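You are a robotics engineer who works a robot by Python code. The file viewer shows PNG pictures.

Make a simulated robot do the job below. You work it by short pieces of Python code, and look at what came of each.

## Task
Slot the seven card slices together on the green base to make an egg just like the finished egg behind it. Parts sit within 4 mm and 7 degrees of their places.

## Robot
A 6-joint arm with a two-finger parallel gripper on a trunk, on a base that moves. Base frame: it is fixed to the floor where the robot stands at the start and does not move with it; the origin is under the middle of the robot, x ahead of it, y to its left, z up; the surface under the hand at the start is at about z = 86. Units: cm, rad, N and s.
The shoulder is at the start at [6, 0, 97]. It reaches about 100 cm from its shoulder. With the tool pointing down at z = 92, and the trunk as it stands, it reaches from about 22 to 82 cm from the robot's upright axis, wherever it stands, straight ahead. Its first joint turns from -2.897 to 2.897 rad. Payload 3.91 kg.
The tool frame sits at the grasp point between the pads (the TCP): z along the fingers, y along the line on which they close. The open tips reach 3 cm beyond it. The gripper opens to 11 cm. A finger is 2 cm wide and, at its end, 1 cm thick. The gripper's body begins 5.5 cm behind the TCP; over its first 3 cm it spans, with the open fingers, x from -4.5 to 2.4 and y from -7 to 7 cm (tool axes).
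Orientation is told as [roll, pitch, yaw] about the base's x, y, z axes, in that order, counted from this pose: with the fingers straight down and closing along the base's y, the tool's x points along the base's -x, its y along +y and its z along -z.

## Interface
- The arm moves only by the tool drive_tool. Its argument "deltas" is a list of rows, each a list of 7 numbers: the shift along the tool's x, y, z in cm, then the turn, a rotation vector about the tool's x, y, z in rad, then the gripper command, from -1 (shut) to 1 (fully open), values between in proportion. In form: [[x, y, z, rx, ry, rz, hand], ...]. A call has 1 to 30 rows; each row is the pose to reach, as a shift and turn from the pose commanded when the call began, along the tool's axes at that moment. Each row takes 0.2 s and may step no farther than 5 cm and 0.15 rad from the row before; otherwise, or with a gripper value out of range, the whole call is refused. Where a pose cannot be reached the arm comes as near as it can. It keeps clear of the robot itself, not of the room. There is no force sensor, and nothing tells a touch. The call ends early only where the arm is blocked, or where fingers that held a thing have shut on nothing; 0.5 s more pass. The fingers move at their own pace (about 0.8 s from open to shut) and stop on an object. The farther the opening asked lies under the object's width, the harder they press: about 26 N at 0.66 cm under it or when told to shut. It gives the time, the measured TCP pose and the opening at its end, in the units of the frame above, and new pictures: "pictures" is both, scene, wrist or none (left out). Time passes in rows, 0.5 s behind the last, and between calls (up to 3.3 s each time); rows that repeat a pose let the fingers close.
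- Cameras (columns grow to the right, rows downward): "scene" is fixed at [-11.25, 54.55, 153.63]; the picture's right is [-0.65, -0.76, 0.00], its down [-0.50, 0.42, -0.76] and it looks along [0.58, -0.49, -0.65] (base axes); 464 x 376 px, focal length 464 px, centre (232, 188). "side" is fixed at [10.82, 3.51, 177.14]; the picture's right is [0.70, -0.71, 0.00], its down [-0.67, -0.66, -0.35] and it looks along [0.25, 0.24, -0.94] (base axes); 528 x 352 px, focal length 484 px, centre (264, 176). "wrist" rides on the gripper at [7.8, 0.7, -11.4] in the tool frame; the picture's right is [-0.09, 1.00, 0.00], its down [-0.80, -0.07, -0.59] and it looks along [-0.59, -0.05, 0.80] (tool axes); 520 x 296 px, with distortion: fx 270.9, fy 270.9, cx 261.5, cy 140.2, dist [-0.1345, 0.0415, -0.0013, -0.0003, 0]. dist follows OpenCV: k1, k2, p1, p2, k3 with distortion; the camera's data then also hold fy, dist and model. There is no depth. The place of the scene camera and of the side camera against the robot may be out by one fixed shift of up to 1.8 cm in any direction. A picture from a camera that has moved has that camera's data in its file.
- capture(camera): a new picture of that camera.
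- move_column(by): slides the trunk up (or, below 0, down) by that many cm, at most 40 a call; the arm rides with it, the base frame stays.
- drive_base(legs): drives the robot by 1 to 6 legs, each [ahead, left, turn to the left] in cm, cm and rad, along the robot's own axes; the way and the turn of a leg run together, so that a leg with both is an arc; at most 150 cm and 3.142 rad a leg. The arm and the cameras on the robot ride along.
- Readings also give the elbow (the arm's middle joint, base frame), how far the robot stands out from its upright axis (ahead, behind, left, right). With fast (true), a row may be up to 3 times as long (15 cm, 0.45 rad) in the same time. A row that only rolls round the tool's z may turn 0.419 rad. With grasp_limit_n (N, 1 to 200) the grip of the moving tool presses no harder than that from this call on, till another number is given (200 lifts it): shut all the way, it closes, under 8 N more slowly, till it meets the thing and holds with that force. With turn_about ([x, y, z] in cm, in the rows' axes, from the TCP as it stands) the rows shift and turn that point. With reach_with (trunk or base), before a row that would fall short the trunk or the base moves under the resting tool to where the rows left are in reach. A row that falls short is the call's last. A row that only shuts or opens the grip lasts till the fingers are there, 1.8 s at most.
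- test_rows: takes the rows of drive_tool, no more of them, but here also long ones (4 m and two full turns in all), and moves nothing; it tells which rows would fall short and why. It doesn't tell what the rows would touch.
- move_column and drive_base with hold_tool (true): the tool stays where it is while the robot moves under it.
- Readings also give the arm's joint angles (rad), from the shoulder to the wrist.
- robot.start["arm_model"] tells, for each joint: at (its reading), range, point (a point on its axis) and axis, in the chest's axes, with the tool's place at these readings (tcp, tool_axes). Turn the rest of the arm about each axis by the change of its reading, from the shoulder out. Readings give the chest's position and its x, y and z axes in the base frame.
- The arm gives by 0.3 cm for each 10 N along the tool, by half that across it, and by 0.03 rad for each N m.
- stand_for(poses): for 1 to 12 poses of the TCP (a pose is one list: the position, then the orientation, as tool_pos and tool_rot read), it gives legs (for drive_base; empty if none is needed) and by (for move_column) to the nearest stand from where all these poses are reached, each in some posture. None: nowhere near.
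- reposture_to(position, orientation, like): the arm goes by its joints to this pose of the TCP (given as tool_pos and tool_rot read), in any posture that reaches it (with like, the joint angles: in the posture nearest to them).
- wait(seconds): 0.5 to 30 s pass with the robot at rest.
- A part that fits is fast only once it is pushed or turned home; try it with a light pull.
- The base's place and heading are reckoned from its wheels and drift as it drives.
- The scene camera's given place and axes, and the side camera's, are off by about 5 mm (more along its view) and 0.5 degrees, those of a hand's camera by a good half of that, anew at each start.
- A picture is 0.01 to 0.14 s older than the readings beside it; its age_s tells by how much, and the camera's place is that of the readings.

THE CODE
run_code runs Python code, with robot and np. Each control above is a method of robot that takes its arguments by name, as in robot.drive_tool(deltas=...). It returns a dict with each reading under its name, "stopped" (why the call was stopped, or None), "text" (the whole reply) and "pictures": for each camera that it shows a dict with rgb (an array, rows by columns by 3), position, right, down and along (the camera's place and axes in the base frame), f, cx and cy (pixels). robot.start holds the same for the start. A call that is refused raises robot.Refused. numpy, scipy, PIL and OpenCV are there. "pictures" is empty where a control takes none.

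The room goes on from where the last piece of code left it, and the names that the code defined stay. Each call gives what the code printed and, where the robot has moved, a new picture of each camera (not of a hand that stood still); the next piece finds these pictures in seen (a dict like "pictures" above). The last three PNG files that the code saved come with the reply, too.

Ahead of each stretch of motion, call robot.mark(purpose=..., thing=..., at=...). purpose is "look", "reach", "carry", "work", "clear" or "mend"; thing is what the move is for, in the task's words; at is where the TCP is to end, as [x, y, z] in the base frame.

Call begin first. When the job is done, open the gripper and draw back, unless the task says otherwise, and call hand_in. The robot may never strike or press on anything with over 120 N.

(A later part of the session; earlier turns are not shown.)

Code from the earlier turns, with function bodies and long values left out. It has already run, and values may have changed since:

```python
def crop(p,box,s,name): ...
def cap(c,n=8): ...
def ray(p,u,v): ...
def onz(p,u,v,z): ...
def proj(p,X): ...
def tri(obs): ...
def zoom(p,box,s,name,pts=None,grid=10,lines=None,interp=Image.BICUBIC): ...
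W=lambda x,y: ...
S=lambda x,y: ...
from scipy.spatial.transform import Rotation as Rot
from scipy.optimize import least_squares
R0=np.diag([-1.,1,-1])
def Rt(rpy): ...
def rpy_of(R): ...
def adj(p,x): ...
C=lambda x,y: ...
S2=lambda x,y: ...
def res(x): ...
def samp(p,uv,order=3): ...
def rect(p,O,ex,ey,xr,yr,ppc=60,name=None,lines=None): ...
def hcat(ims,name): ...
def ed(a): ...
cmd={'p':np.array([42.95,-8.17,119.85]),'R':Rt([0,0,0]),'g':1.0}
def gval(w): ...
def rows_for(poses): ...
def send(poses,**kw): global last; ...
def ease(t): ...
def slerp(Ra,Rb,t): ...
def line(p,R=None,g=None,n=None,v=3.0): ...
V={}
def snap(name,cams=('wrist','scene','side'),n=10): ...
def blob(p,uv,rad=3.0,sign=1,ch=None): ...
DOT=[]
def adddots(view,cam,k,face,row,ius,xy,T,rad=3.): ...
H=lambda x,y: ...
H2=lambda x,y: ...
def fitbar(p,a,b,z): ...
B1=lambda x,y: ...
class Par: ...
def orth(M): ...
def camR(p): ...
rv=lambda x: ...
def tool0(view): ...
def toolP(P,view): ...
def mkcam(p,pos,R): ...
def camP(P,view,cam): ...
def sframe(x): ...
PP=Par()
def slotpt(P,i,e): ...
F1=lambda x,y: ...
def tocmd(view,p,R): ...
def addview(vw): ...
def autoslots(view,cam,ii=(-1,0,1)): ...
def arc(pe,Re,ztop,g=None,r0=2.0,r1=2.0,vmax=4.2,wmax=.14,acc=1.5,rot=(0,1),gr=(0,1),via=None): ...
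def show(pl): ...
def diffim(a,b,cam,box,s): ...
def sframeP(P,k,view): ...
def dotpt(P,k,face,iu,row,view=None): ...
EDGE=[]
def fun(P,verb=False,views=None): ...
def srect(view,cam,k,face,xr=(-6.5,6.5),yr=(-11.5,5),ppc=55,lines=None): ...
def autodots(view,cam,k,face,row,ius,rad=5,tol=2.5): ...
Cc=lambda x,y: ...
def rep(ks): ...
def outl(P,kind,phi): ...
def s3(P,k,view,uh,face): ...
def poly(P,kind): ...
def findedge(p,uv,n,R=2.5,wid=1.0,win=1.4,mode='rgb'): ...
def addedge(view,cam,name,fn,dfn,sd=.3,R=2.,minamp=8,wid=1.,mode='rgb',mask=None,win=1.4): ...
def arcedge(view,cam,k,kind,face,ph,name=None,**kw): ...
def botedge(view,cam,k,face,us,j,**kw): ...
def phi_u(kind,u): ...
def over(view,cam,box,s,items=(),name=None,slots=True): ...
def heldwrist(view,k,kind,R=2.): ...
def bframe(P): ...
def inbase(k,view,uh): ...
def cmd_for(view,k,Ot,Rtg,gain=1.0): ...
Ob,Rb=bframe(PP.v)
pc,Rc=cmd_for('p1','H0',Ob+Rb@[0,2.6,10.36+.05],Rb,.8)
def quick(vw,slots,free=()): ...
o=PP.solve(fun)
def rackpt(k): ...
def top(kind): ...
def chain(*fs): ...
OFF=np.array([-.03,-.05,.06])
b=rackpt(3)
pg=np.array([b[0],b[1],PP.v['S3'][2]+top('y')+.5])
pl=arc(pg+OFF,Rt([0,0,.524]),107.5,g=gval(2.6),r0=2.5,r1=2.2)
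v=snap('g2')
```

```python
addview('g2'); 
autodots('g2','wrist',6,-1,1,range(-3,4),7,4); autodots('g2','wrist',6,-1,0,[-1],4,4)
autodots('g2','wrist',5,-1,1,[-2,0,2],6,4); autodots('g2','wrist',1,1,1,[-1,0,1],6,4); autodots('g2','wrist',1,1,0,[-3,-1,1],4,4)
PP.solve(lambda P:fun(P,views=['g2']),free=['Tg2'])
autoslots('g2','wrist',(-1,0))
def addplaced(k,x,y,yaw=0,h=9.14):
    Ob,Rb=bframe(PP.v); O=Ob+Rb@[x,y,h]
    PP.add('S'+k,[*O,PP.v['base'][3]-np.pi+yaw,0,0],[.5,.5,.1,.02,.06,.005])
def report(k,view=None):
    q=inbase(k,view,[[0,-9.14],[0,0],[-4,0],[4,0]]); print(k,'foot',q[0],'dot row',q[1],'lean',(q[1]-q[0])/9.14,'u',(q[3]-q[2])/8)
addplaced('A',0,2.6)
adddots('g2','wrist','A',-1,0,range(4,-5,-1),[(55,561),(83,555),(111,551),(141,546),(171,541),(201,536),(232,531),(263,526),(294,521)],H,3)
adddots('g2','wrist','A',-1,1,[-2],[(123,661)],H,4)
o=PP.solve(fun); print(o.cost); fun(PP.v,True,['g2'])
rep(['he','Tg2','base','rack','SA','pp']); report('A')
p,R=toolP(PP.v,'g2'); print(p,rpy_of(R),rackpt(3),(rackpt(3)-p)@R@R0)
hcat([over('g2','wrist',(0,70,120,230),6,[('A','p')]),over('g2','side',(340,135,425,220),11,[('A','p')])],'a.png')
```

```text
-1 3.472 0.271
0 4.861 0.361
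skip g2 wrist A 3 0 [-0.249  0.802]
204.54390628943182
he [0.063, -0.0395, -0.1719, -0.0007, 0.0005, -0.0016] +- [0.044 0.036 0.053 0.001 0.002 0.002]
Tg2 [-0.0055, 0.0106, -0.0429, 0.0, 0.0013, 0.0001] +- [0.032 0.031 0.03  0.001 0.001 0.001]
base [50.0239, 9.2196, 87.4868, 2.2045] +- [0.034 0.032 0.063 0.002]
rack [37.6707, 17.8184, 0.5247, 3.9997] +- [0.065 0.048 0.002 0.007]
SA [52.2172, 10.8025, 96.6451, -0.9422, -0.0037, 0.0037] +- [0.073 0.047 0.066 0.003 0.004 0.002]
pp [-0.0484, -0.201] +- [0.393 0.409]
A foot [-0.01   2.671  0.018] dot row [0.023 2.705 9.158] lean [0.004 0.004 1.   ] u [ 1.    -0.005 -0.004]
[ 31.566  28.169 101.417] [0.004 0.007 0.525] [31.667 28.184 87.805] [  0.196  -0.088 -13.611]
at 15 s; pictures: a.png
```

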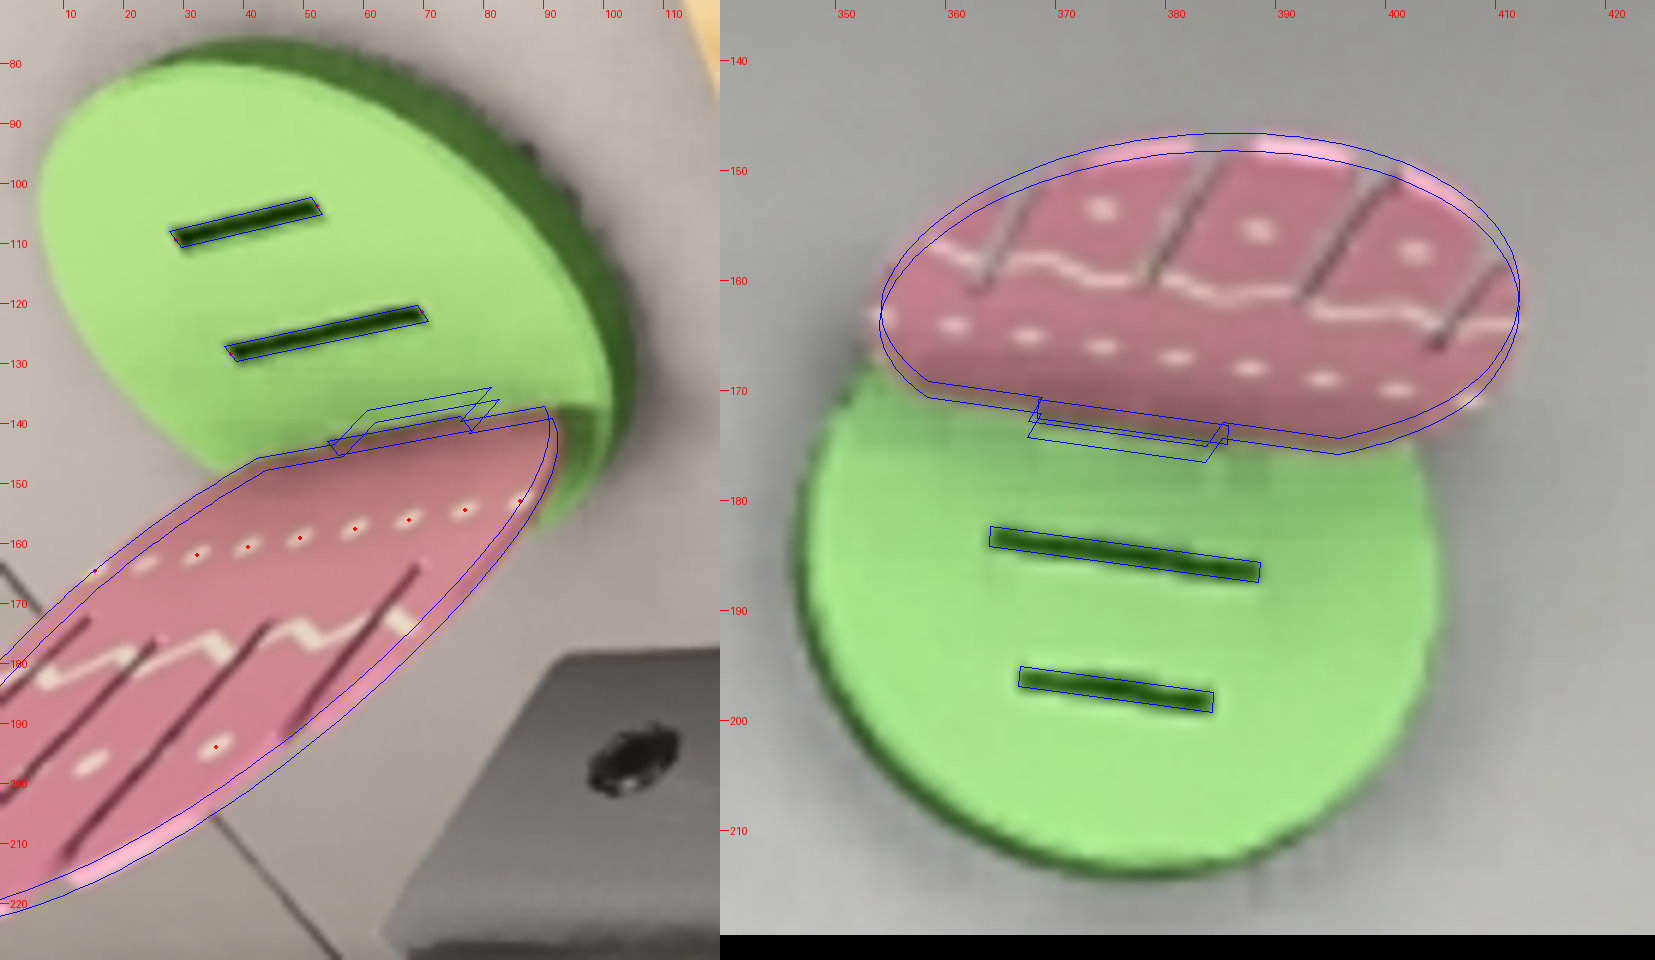

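```python
autodots('g2','side','A',-1,0,range(-3,4),3,2); autodots('g2','side','A',-1,1,[-2,0,2],3,2); autoslots('g2','side',(-1,0))
b=rackpt(3)
pc,Rc=tocmd('g2',[b[0],b[1],101.35],Rt([0.001,0.002,.525]))
pl=line(pc,Rc,gval(1.0),n=2)+[(pc,Rc,-1)]
send(pl); v=snap('g2b'); addview('g2b')
def rackdots(vw,spec):
    for it in range(2):
        DOT[:]=[D for D in DOT if not(D[0]==vw and D[1]=='wrist' and not isinstance(D[2],str))]
        for k,face,row,ius,rad in spec: autodots(vw,'wrist',k,face,row,ius,rad,4 if it==0 else 1)
        PP.solve(lambda P:fun(P,views=[vw]),free=['T'+vw])
rackdots('g2b',[(6,-1,1,range(-3,4),7),(5,-1,1,[-2,0,2],6),(1,1,1,[-1,0,1],6),(1,1,0,[-3,-1,1],4)])
PP.add('SH3',[0,0,-4.3,0,0,0],[.5,.03,1,.01,.01,.1])
autodots('g2b','scene','H3',1,0,[-1,-2,-3,-4,4],3,2); autodots('g2b','scene','H3',1,1,[-2],3,2)
PP.solve(lambda P:fun(P,views=['g2b']),free=['Tg2b','SH3'])
heldwrist('g2b','H3','y'); EDGE[:]=[E for E in EDGE if not(E['view']=='g2b' and E['name'].startswith('bot'))]
PP.solve(lambda P:fun(P,views=['g2b']),free=['Tg2b','SH3']); fun(PP.v,True,['g2b']); rep(['SH3','Tg2b'])
p,R=toolP(PP.v,'g2b'); print(p,rpy_of(R),rackpt(3),(rackpt(3)-p)@R@R0)
hcat([over('g2b','wrist',(220,0,300,130),8,[('H3','y')]),over('g2b','scene',(150,215,235,305),11,[('H3','y')])],'a.png')
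```

```text
-1 3.427 0.42
0 4.853 0.41
t 16.6 pos [31.67, 28.24, 101.44] rot [-0.004, -0.004, 0.526] gap 0.22 err [-0.053  0.092  0.016] [-0.002  0.001  0.002] stopped None chest [0.03, 0.03, 97.1]
g2b wrist topL 8 mean 0.05 rms 0.10
g2b wrist topR 4 mean -0.23 rms 0.27
SH3 [0.0459, -0.0003, -4.3419, 0.0044, 0.0001, 0.0062] +- [0.025 0.015 0.039 0.003 0.003 0.004]
Tg2b [-0.007, -0.0867, 0.0069, 0.0005, -0.0004, 0.0015] +- [0.008 0.008 0.006 0.001 0.001 0.   ]
[ 31.669  28.172 101.421] [-0.002 -0.004  0.525] [31.667 28.184 87.805] [ -0.048   0.038 -13.616]
at 17 s; pictures: scene, wrist, side, a.png
```

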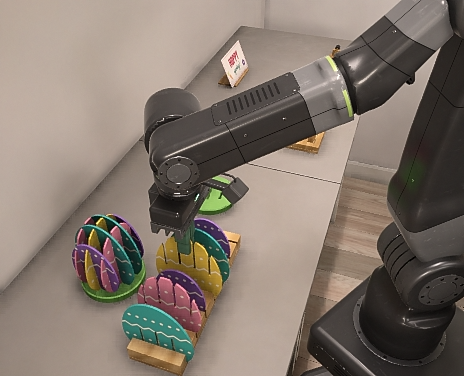

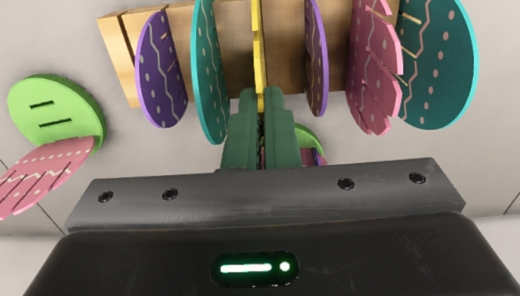

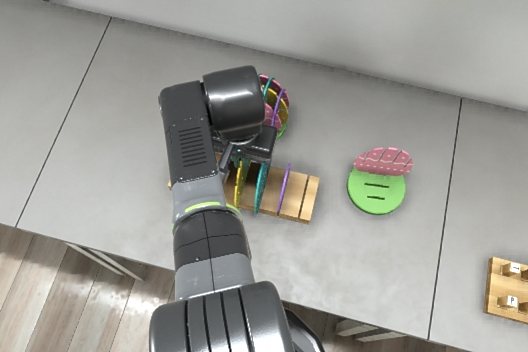

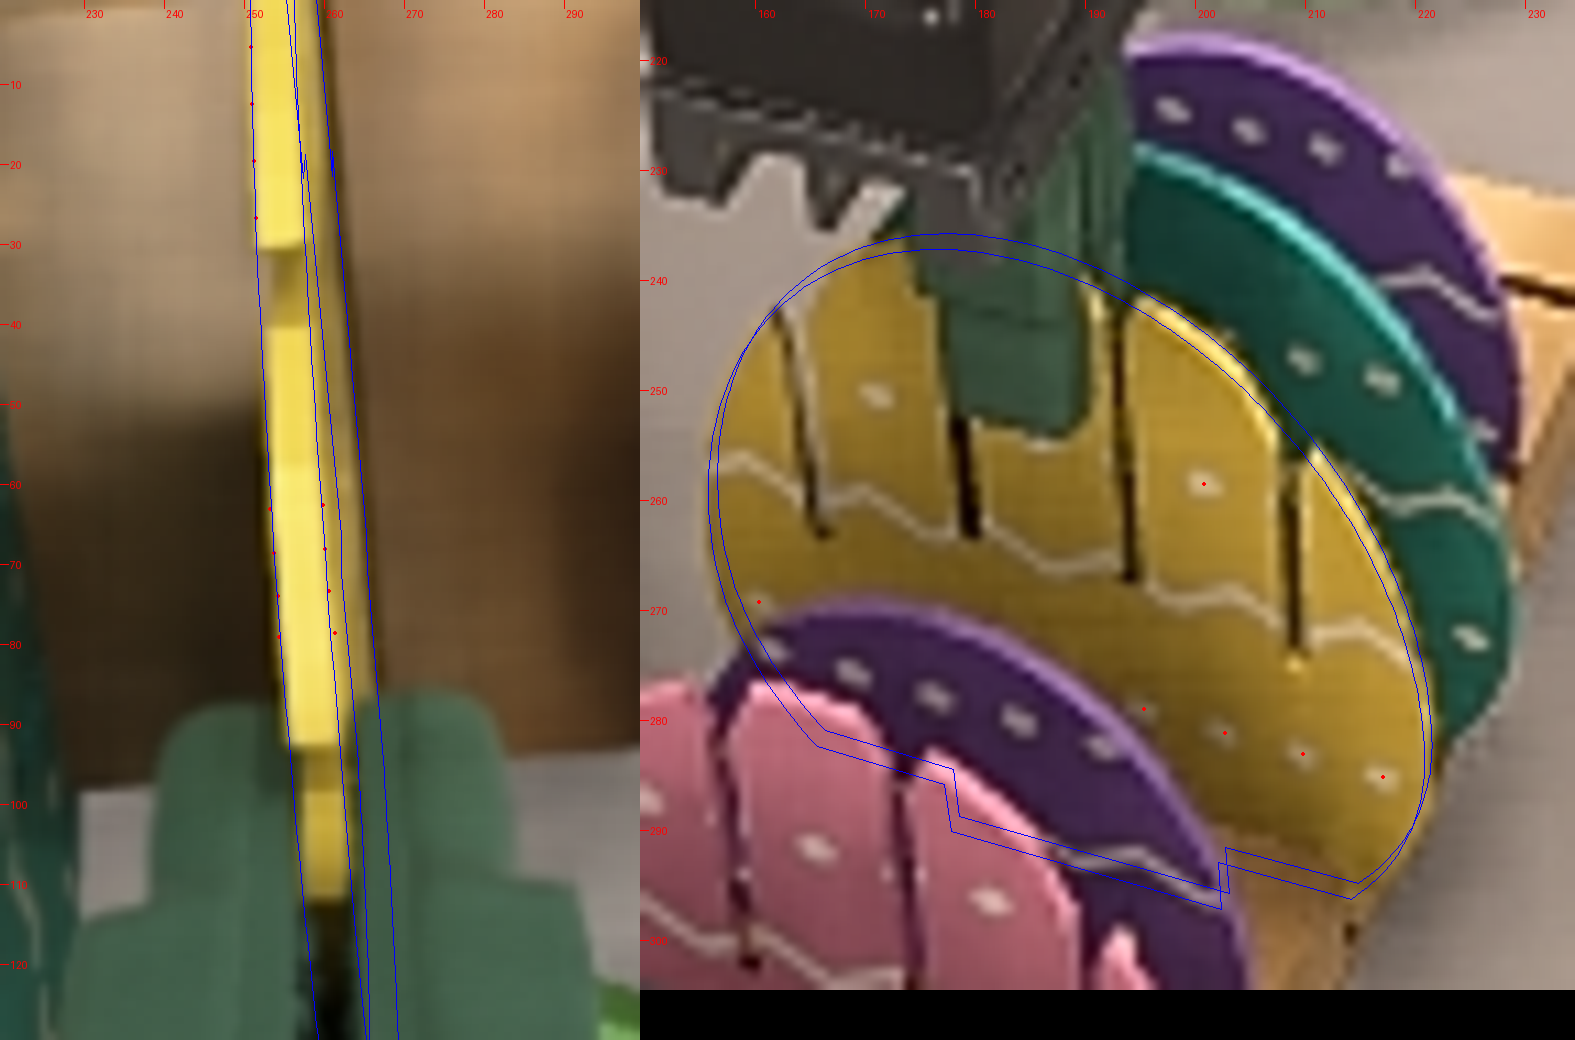

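```python
def place_cmd(k,Ot,Rtg):
    O,Rs=sframe(PP.v['S'+k]); Rtool=Rtg@Rs.T@R0
    return Ot-Rtool@R0@O,Rtool
def sendall(pl,**kw):
    assert len(pl)<=30,len(pl)
    return send(pl,**kw)
Ob,Rb=bframe(PP.v)
pc,Rc=place_cmd('H3',Ob+Rb@[0,0,10.37+.7],Rb); print(pc,rpy_of(Rc))
pl=arc(pc+[0,0,.06],Rc,117.5,r0=2,r1=2,acc=.9); show(pl)
robot.mark(purpose='carry',thing='yellow card slice',at=[float(x) for x in pc-[0,0,1.9]])
sendall(pl); v=snap('p2')
quick('p2',(-1,)); print(PP.v['Tp2'])
print(inbase('H3','p2',[[0,-10.36],[-2.35,-10.36],[2.35,-10.36],[0,0]]))
hcat([over('p2','wrist',(210,0,310,125),8,[('H3','y'),('A','p')]),over('p2','scene',(175,130,245,220),11,[('H3','y'),('A','p')])],'a.png')
hcat([zoom(V[q]['wrist'],(235,0,285,130),8,None) for q in('g2b','p2')],'b.png')
```

```text
[ 49.982   9.279 102.898] [-0.    -0.006 -0.941]
[ 31.723  28.148 102.107] 0.524 0.0
[ 31.723  28.148 103.582] 0.524 0.0
[ 31.723  28.148 105.89 ] 0.524 0.0
[ 31.723  28.148 109.024] 0.524 0.0
[ 31.723  28.148 112.915] 0.524 0.0
[ 32.169  27.687 116.594] 0.488 0.0
[ 33.843  25.957 117.335] 0.354 0.0
[ 35.517  24.227 117.496] 0.22 0.0
[ 37.191  22.497 117.5  ] 0.085 0.0
[ 38.865  20.768 117.5  ] -0.049 0.0
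[ 40.539  19.038 117.5  ] -0.183 0.0
[ 42.212  17.308 117.5  ] -0.318 0.0
[ 43.886  15.578 117.5  ] -0.452 0.0
[ 45.56   13.848 117.5  ] -0.587 0.0
[ 47.234  12.118 117.429] -0.721 0.0
[ 48.908  10.389 117.014] -0.855 0.0
[ 49.982   9.279 114.54 ] -0.941 0.0
[ 49.982   9.279 111.165] -0.941 0.0
[ 49.982   9.279 108.369] -0.941 0.0
[ 49.982   9.279 106.153] -0.941 0.0
[ 49.982   9.279 104.519] -0.941 0.0
[ 49.982   9.279 103.471] -0.941 0.0
[ 49.982   9.279 102.958] -0.941 0.0
t 22.3 pos [49.91, 9.13, 102.95] rot [0.0, -0.011, -0.941] gap 0.22 err [-0.072 -0.149 -0.008] [-0.004 -0.003  0.   ] stopped None chest [0.05, 0.04, 97.03]
-1 3.481 0.47
[ 0.039  0.034 -0.01   0.001 -0.001  0.   ]
[[ 0.058 -0.015  0.709]
 [-2.292 -0.01   0.701]
 [ 2.408 -0.019  0.716]
 [ 0.026 -0.027 11.068]]
at 22 s; pictures: scene, wrist, side, a.png, b.png
```

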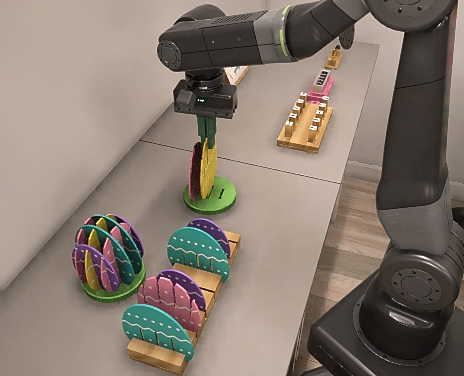

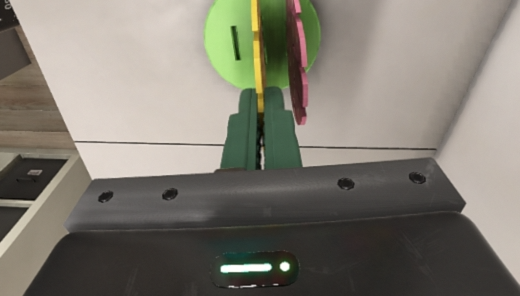

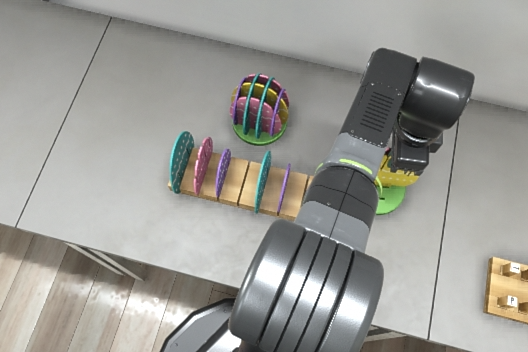

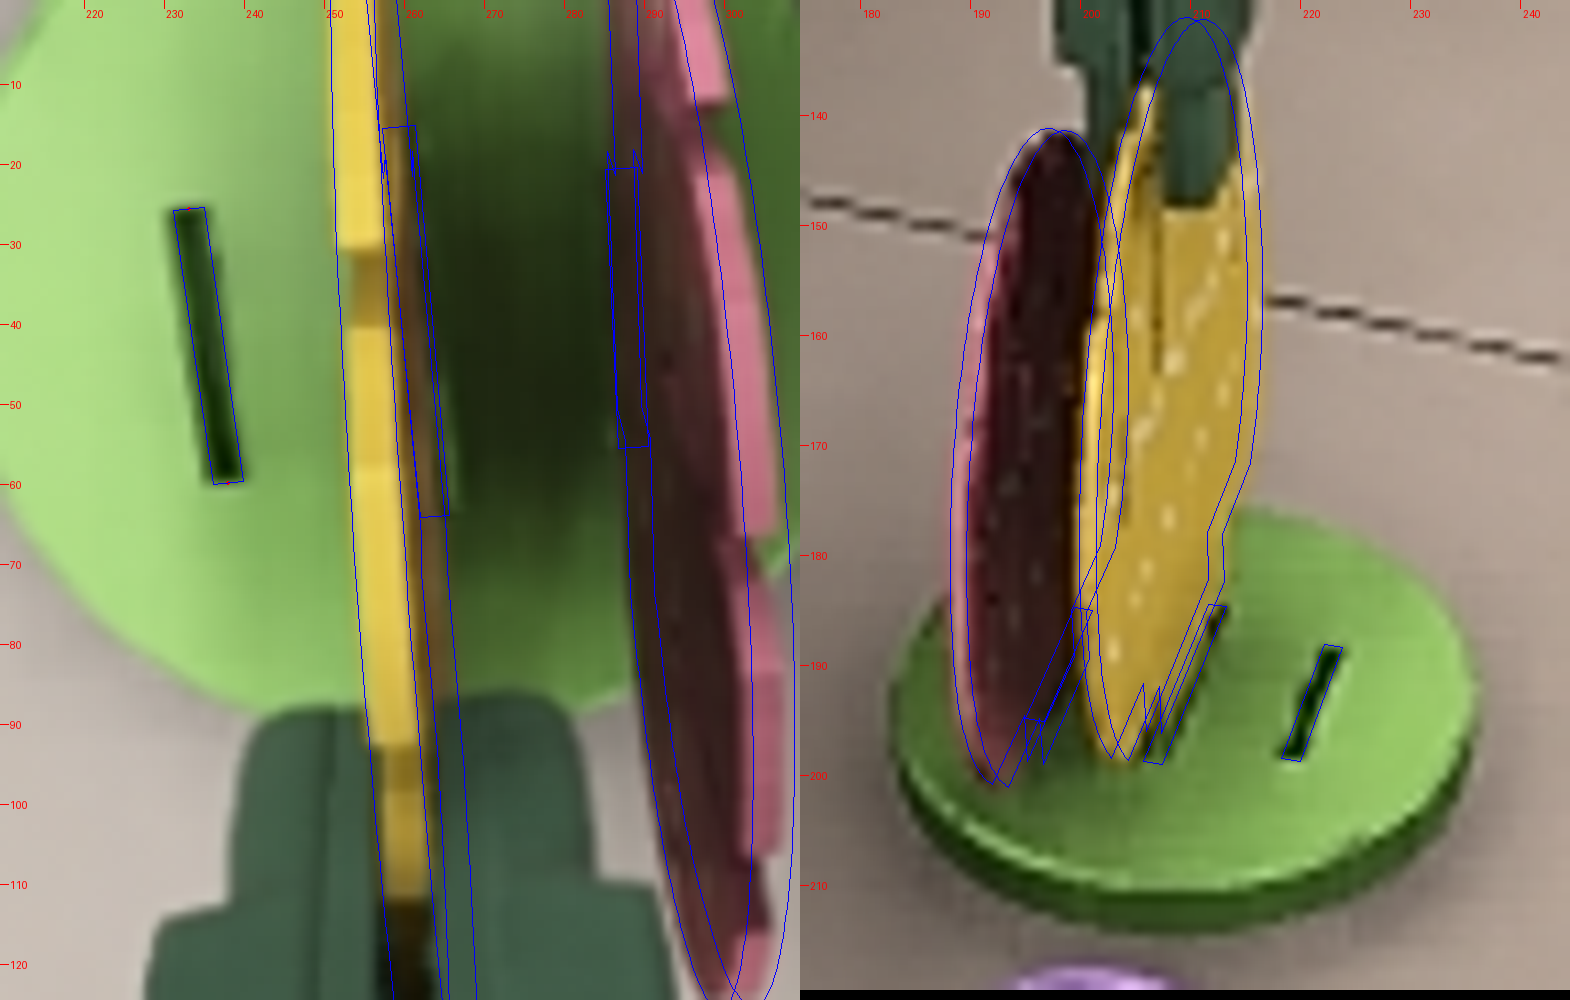

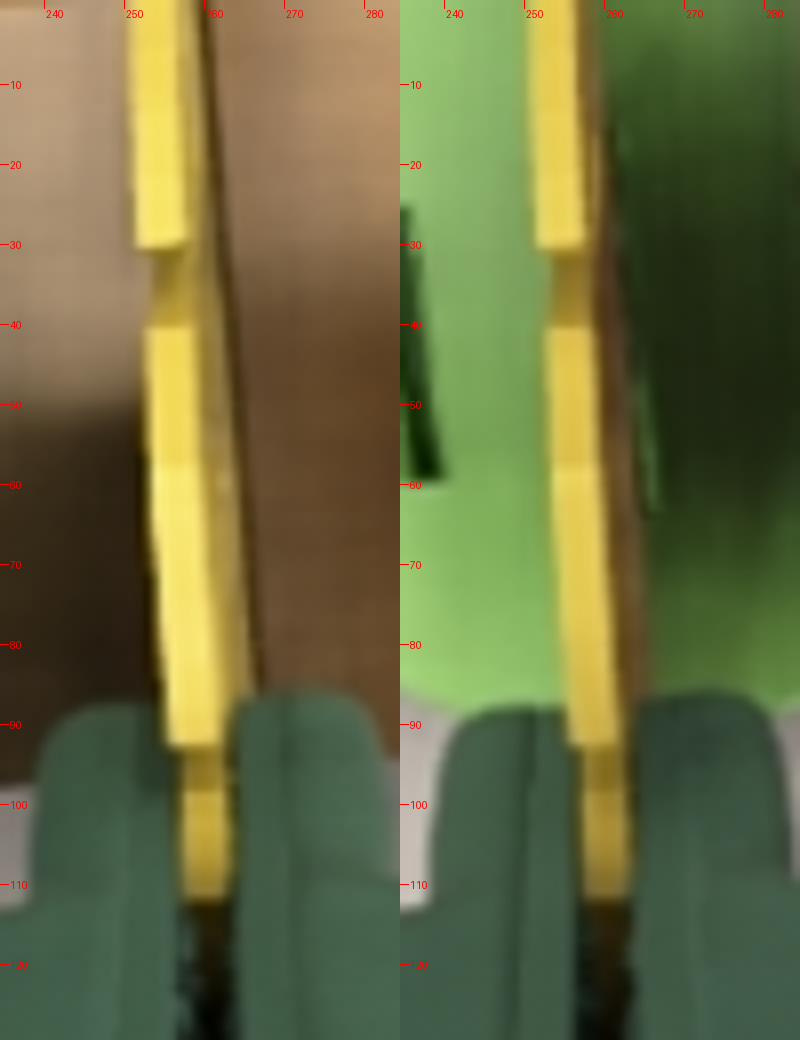

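```python
def toothedges(view,k,kind,us=None,R=2.5,faces=(-1,1),mask=None,sd=.3):
    us=np.r_[np.linspace(-3.0,-1.9,4),np.linspace(-.6,.6,4),np.linspace(1.9,2.8,3)] if us is None else us
    for f in faces: arcedge(view,'wrist',k,kind,f,phi_u(kind,us),name='tooth%s%d'%(k,f),R=R,mask=mask,sd=sd)
for it in range(2):
    toothedges('p2','A','p',R=2.2); PP.solve(lambda P:fun(P,views=['p2','g2']),free=['Tp2','SA','Tg2'])
fun(PP.v,True,['p2']); report('A')
q=inbase('H3','p2',[[0,-10.36],[-2.35,-10.36],[2.35,-10.36],[0,0]]); print(q)
Ob,Rb=bframe(PP.v)
cor=Rb@[-.7*q[0,0],-.7*q[0,1],0]
assert np.linalg.norm(cor)<.1
p0=cmd['p'].copy(); dz=q[3,2]-9.14+.15
robot.mark(purpose='work',thing='yellow card slice',at=[float(x) for x in p0+cor-[0,0,dz]])
pl=[(p0+cor*min(1,(i+1)/2)-[0,0,dz*ease((i+1)/7)],cmd['R'],-1) for i in range(7)]
send(pl); v=snap('p2c')
quick('p2c',(-1,)); toothedges('p2c','A','p',R=2.2); PP.solve(lambda P:fun(P,views=['p2c']),free=['Tp2c'])
print(inbase('H3','p2c',[[0,-10.36],[-2.35,-10.36],[2.35,-10.36],[0,0]]))
hcat([over('p2c','wrist',(210,0,320,135),7,[('H3','y'),('A','p')]),over('p2c','scene',(175,130,245,220),11,[('H3','y'),('A','p')])],'a.png')
```

```text
p2 wrist toothA-1 11 mean 0.01 rms 0.11
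p2 wrist toothA1 11 mean 0.01 rms 0.12
A foot [-0.006  2.685  0.019] dot row [0.019 2.665 9.159] lean [ 0.003 -0.002  1.   ] u [ 1.    -0.008 -0.003]
[[ 0.053 -0.003  0.734]
 [-2.297  0.001  0.728]
 [ 2.403 -0.007  0.741]
 [ 0.024 -0.01  11.094]]
t 23.8 pos [49.96, 9.24, 101.19] rot [0.001, -0.009, -0.941] gap 0.22 err [-0.001 -0.07   0.336] [-0.002 -0.003  0.   ] stopped None chest [0.03, 0.02, 97.04]
-1 3.513 0.464
[[ 0.     0.051 -1.035]
 [-2.35   0.051 -1.037]
 [ 2.35   0.051 -1.034]
 [-0.007  0.02   9.325]]
at 24 s; pictures: scene, wrist, side, a.png
```

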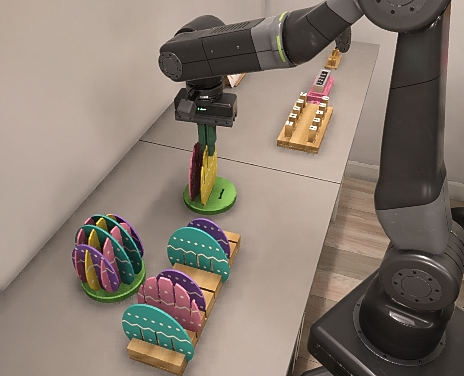

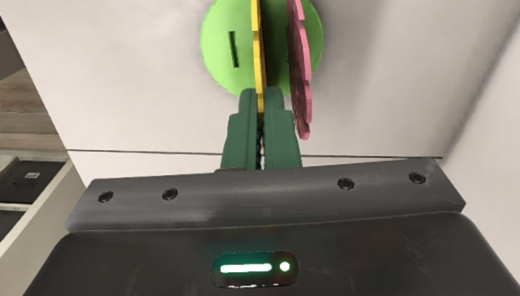

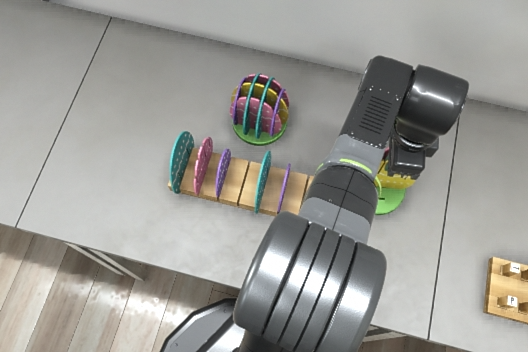

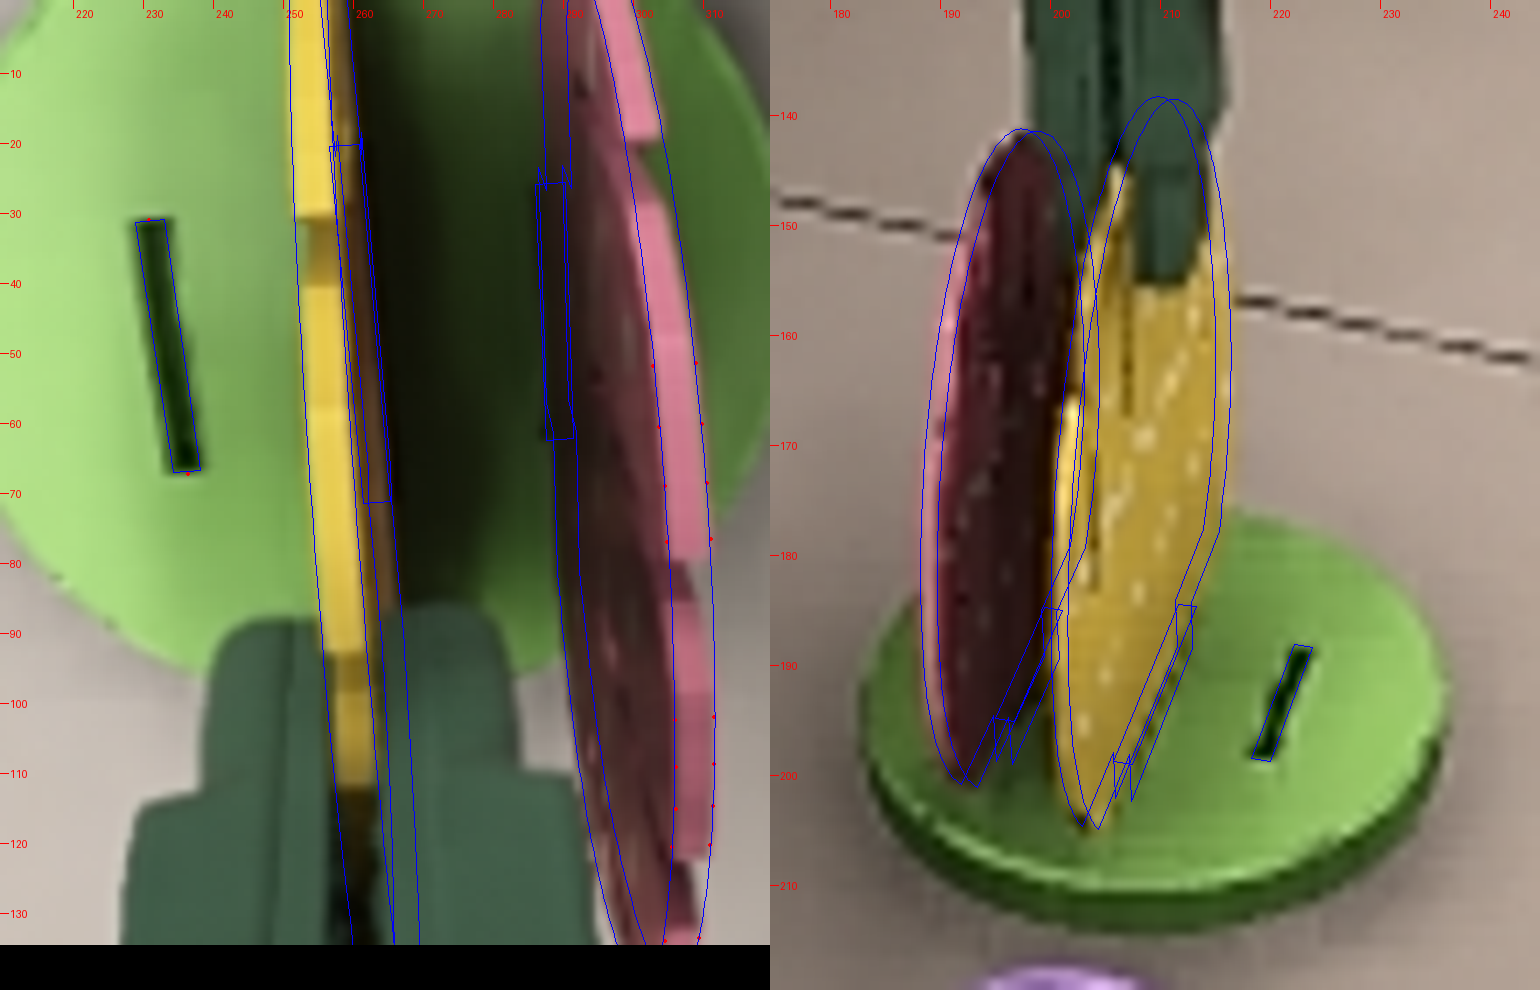

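```python
send(line(cmd['p']-[0,0,.3],n=2)); v=snap('p2d')
quick('p2d',(-1,)); toothedges('p2d','A','p',R=2.2); PP.solve(lambda P:fun(P,views=['p2d']),free=['Tp2d'])
print(inbase('H3','p2d',[[0,-10.36],[-2.35,-10.36],[2.35,-10.36],[0,0]]))
def shift(a,b,cam,box):
    x0,y0,x1,y1=box; U,Vv=np.meshgrid(np.arange(x0,x1),np.arange(y0,y1)); g=np.stack([U,Vv],-1).astype(float)
    A=samp(V[a][cam],g)
    o=least_squares(lambda x:(samp(V[b][cam],g+x[:2])*x[2]+x[3]-A).ravel(),[0.01,0.01,1,0],diff_step=None); return o.x[:2]
print('slot shift',shift('p2c','p2d','wrist',(222,25,243,72)),'pink',shift('p2c','p2d','wrist',(295,5,318,130)),'held',shift('p2c','p2d','wrist',(252,20,262,118)),'scene',shift('p2c','p2d','scene',(203,158,220,205)),'hand',shift('p2c','p2d','scene',(175,85,240,125)))
hcat([diffim('p2d','p2c','wrist',(210,0,320,135),7),diffim('p2d','p2c','scene',(165,80,245,220),7)],'a.png')
```

```text
t 24.6 pos [50.0, 9.25, 101.19] rot [0.0, -0.008, -0.94] gap 0.22 err [ 0.039 -0.06   0.636] [-0.001 -0.001  0.001] stopped None chest [-0.09, 0.1, 96.89]
-1 3.51 0.464
[[-0.002  0.078 -1.047]
 [-2.352  0.077 -1.047]
 [ 2.348  0.078 -1.048]
 [-0.     0.043  9.313]]
slot shift [-0.308  0.116] pink [-0.349  0.154] held [-0.063  0.   ] scene [-0.036  0.015] hand [-0.144 -0.014]
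at 25 s; pictures: scene, wrist, side, a.png
```

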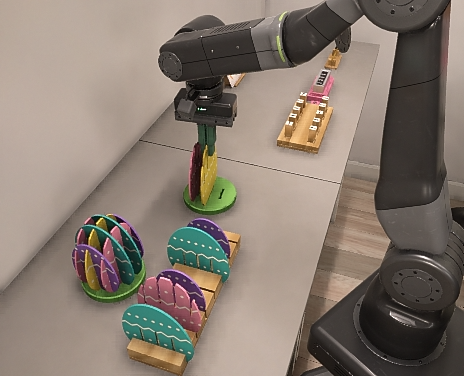

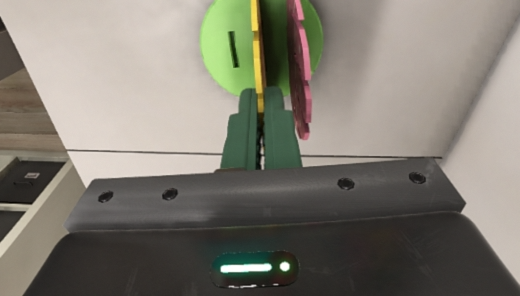

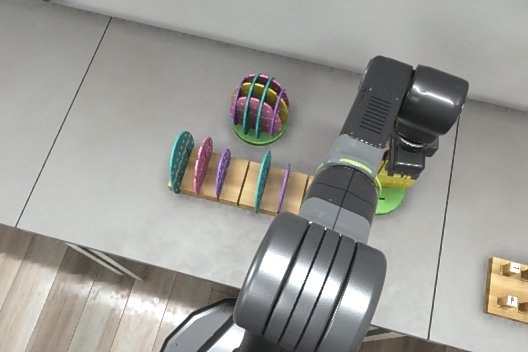

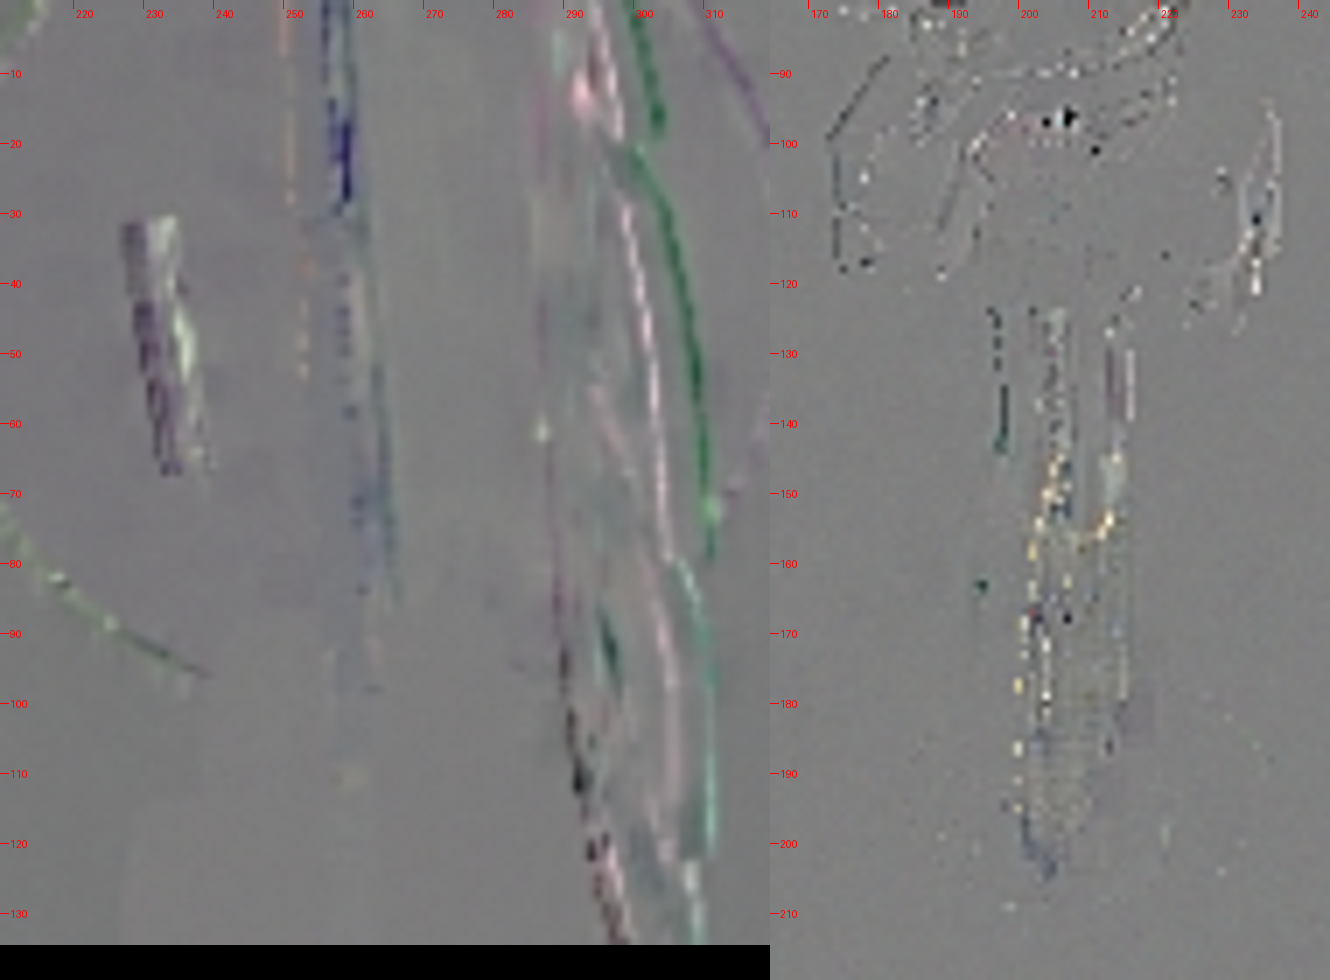

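```python
b=rackpt(5); pg=np.array([b[0],b[1],PP.v['S5'][2]+top('p')+.8]); print(pg)
robot.mark(purpose='clear',thing='yellow card slice',at=[float(x) for x in cmd['p']+[0,0,4]])
p1=cmd['p']+[0,0,.5]
send([(p1,cmd['R'],-1),(p1,cmd['R'],gval(1.4))])
robot.mark(purpose='reach',thing='second pink card slice',at=[float(x) for x in pg])
pl=arc(pg+[.02,-.04,.06],Rt([0,-.003,.524]),108.5,g=gval(2.6),r0=2.2,r1=2.2); show(pl)
sendall(pl); v=snap('g3'); addview('g3')
rackdots('g3',[(1,1,1,[-1,0,1],5),(2,1,1,range(-3,4),6),(6,-1,1,[-2,-1,0,1],6)])
p,R=toolP(PP.v,'g3'); print(p,rpy_of(R),rackpt(5),(rackpt(5)-p)@R@R0); fun(PP.v,True,['g3'])
addplaced('B',0,0)
over('g3','wrist',(0,0,520,200),3.4,[],'a.png')
over('g3','side',(340,135,425,220),11,[('A','p'),('B','y')],'b.png')
```

```text
[ 27.654  35.105 100.837]
t 25.6 pos [50.03, 9.28, 100.86] rot [0.0, -0.008, -0.94] gap 1.43 err [ 0.069 -0.03  -0.194] [-0.001 -0.001  0.001] stopped None chest [0.11, 0.01, 96.93]
[ 49.961   9.31  101.95 ] -0.941 1.4
[ 49.961   9.31  104.23 ] -0.941 1.4
[ 49.466   9.883 107.585] -0.909 1.43
[ 47.412  12.256 108.417] -0.774 1.54
[ 45.358  14.63  108.5  ] -0.639 1.65
[ 43.304  17.004 108.5  ] -0.504 1.76
[ 41.249  19.378 108.5  ] -0.369 1.87
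[ 39.195  21.751 108.5  ] -0.234 1.98
[ 37.141  24.125 108.5  ] -0.098 2.09
[ 35.087  26.499 108.5  ] 0.037 2.2
[ 33.033  28.872 108.5  ] 0.172 2.31
[ 30.978  31.246 108.485] 0.307 2.42
[ 28.924  33.62  108.082] 0.442 2.53
[ 27.674  35.065 105.78 ] 0.524 2.6
[ 27.674  35.065 103.18 ] 0.524 2.6
[ 27.674  35.065 101.557] 0.524 2.6
[ 27.674  35.065 100.897] 0.524 2.6
t 30.1 pos [27.72, 35.07, 100.86] rot [-0.004, -0.005, 0.522] gap 2.62 err [ 0.046  0.005 -0.037] [-0.002 -0.004 -0.002] stopped None chest [-0.04, 0.13, 97.02]
[ 27.658  35.109 100.799] [-0.003 -0.004  0.521] [27.654 35.105 87.805] [ -0.06    0.036 -12.994]
g3 wrist 6 dots [[-0.1, -0.16], [-0.12, 0.33], [0.06, -0.05], [0.08, -0.08]]
at 30 s; pictures: scene, wrist, side, a.png, b.png
```

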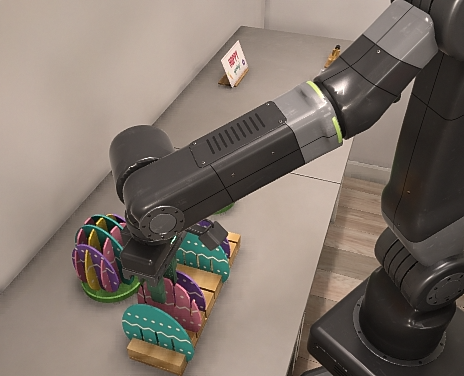

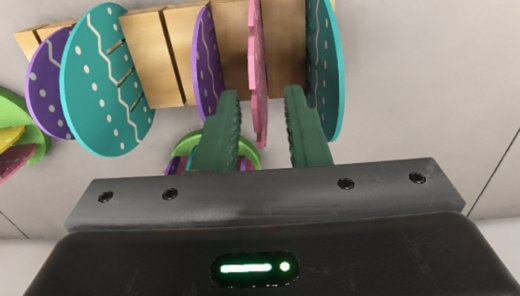

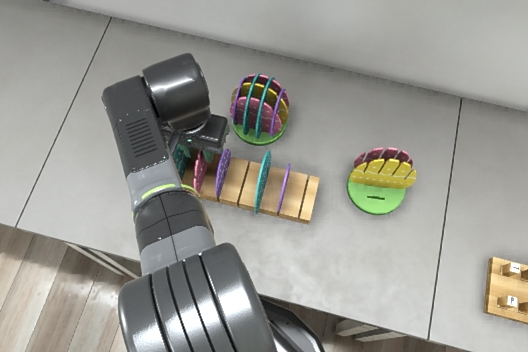

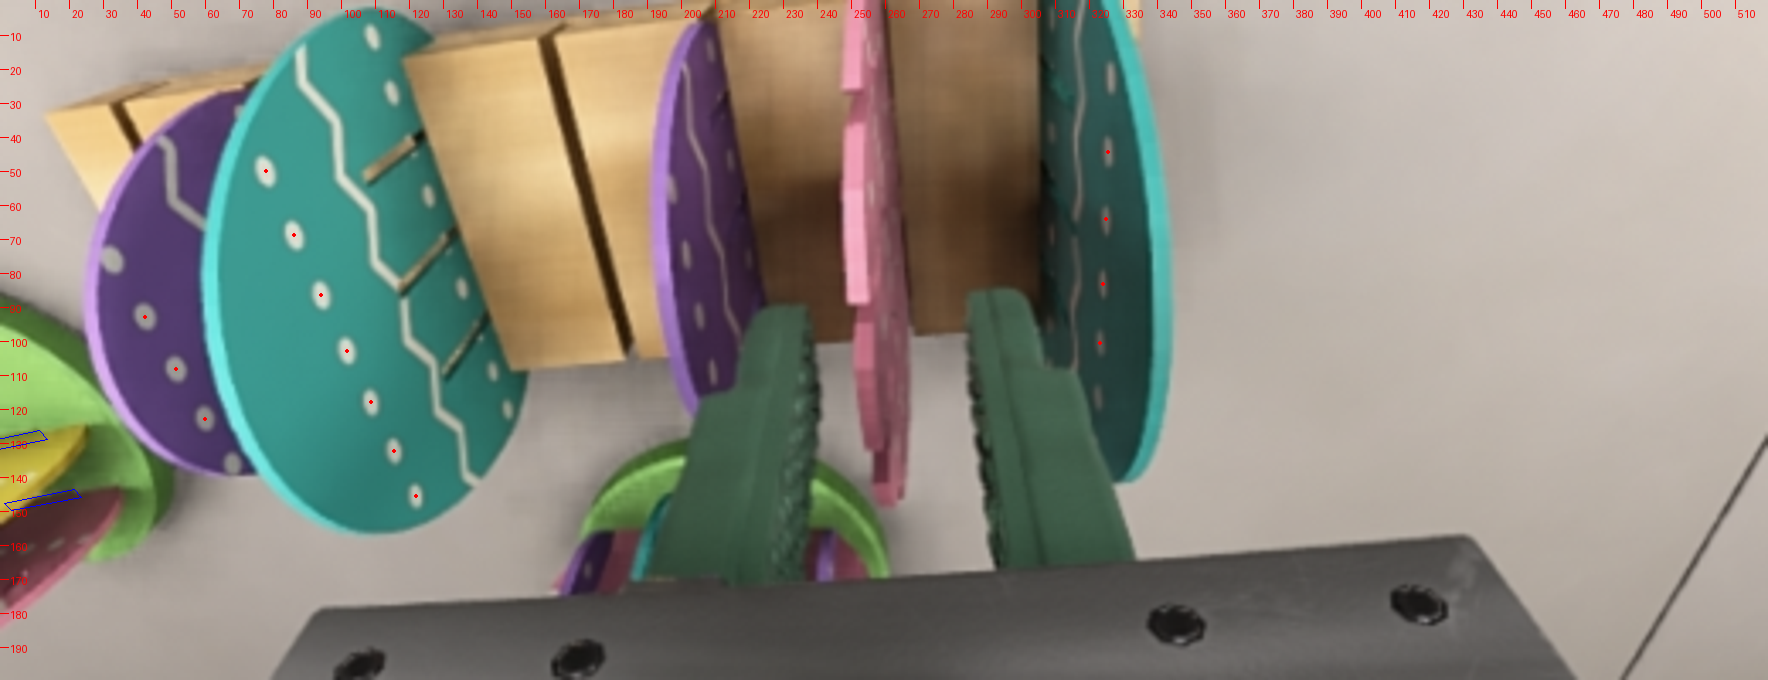

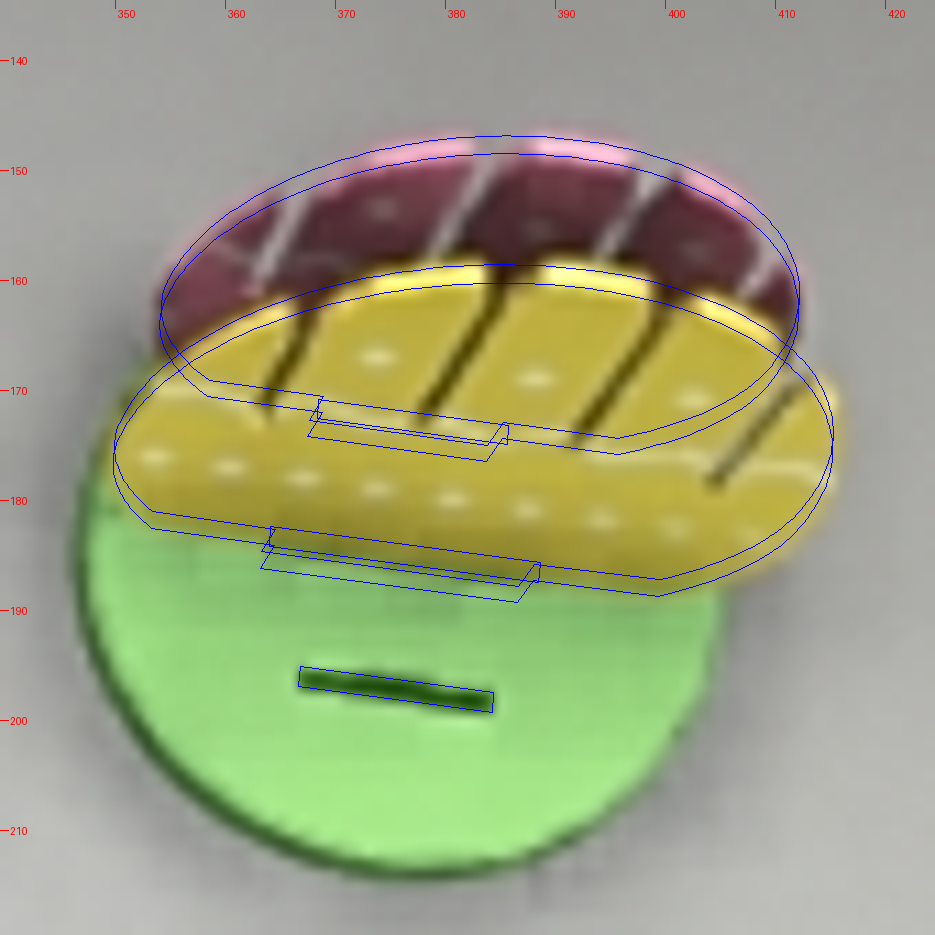

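```python
autodots('g3','side','B',-1,0,range(-4,3),3,2); autodots('g3','side','B',-1,1,[-2,0,2],3,2)
send([(cmd['p'],cmd['R'],-1)]); v=snap('g3b'); addview('g3b')
rackdots('g3b',[(1,1,1,[-1,0,1],5),(2,1,1,range(-3,4),6),(2,1,0,[-4,-3,-1,1,3,4],4.5),(6,-1,1,[-2,-1,0,1],6)])
PP.add('SH5',[-.03,0,-3.75,0,0,0],[.5,.03,1,.01,.01,.1])
autodots('g3b','scene','H5',1,0,[-1,-2,-3],3,2); autodots('g3b','scene','H5',1,1,[-2,2],3,2)
PP.solve(lambda P:fun(P,views=['g3b']),free=['Tg3b','SH5'])
heldwrist('g3b','H5','p'); EDGE[:]=[E for E in EDGE if not(E['view']=='g3b' and E['name'].startswith('bot'))]
def racklink(P,view,k):
    O,R=sframeP(P,'H%d'%k,view); O0,R0_=sframe(P['S%d'%k])
    return np.array([(O[2]-O0[2])/.02,(O-O0)@R0_[:,0]/.04,(R[2,0]-0)/.003])
PP.solve(lambda P:np.r_[fun(P,views=['g3b']),racklink(P,'g3b',5)],free=['Tg3b','SH5']); fun(PP.v,True,['g3b']); rep(['SH5','Tg3b']); print(racklink(PP.v,'g3b',5))
PP.solve(lambda P:fun(P,views=['g3']),free=['SB']); report('B')
hcat([over('g3b','wrist',(220,0,300,130),8,[('H5','p')]),over('g3b','scene',(125,255,210,345),11,[('H5','p')])],'a.png')
```

```text
t 30.6 pos [27.87, 35.0, 100.98] rot [0.001, -0.001, 0.523] gap 0.19 err [ 0.196 -0.065  0.083] [-0.     0.002 -0.001] stopped None chest [-0.05, 0.13, 97.02]
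g3b wrist 6 dots [[-0.04, -0.19], [-0.07, 0.32], [-0.0, -0.08], [0.07, -0.01]]
g3b wrist topL 8 mean 0.03 rms 0.11
g3b wrist topR 5 mean -0.11 rms 0.14
SH5 [-0.0118, 0.0094, -3.7782, 0.0037, 0.0045, 0.0025] +- [0.015 0.012 0.021 0.003 0.002 0.002]
Tg3b [-0.0472, -0.0238, -0.0925, 0.0028, -0.002, -0.0011] +- [0.006 0.008 0.01  0.001 0.001 0.   ]
[0.054 0.094 0.022]
B foot [0.079 0.021 0.041] dot row [ 0.093 -0.027  9.181] lean [ 0.002 -0.005  1.   ] u [ 1.    -0.004 -0.002]
at 31 s; pictures: scene, wrist, side, a.png
```

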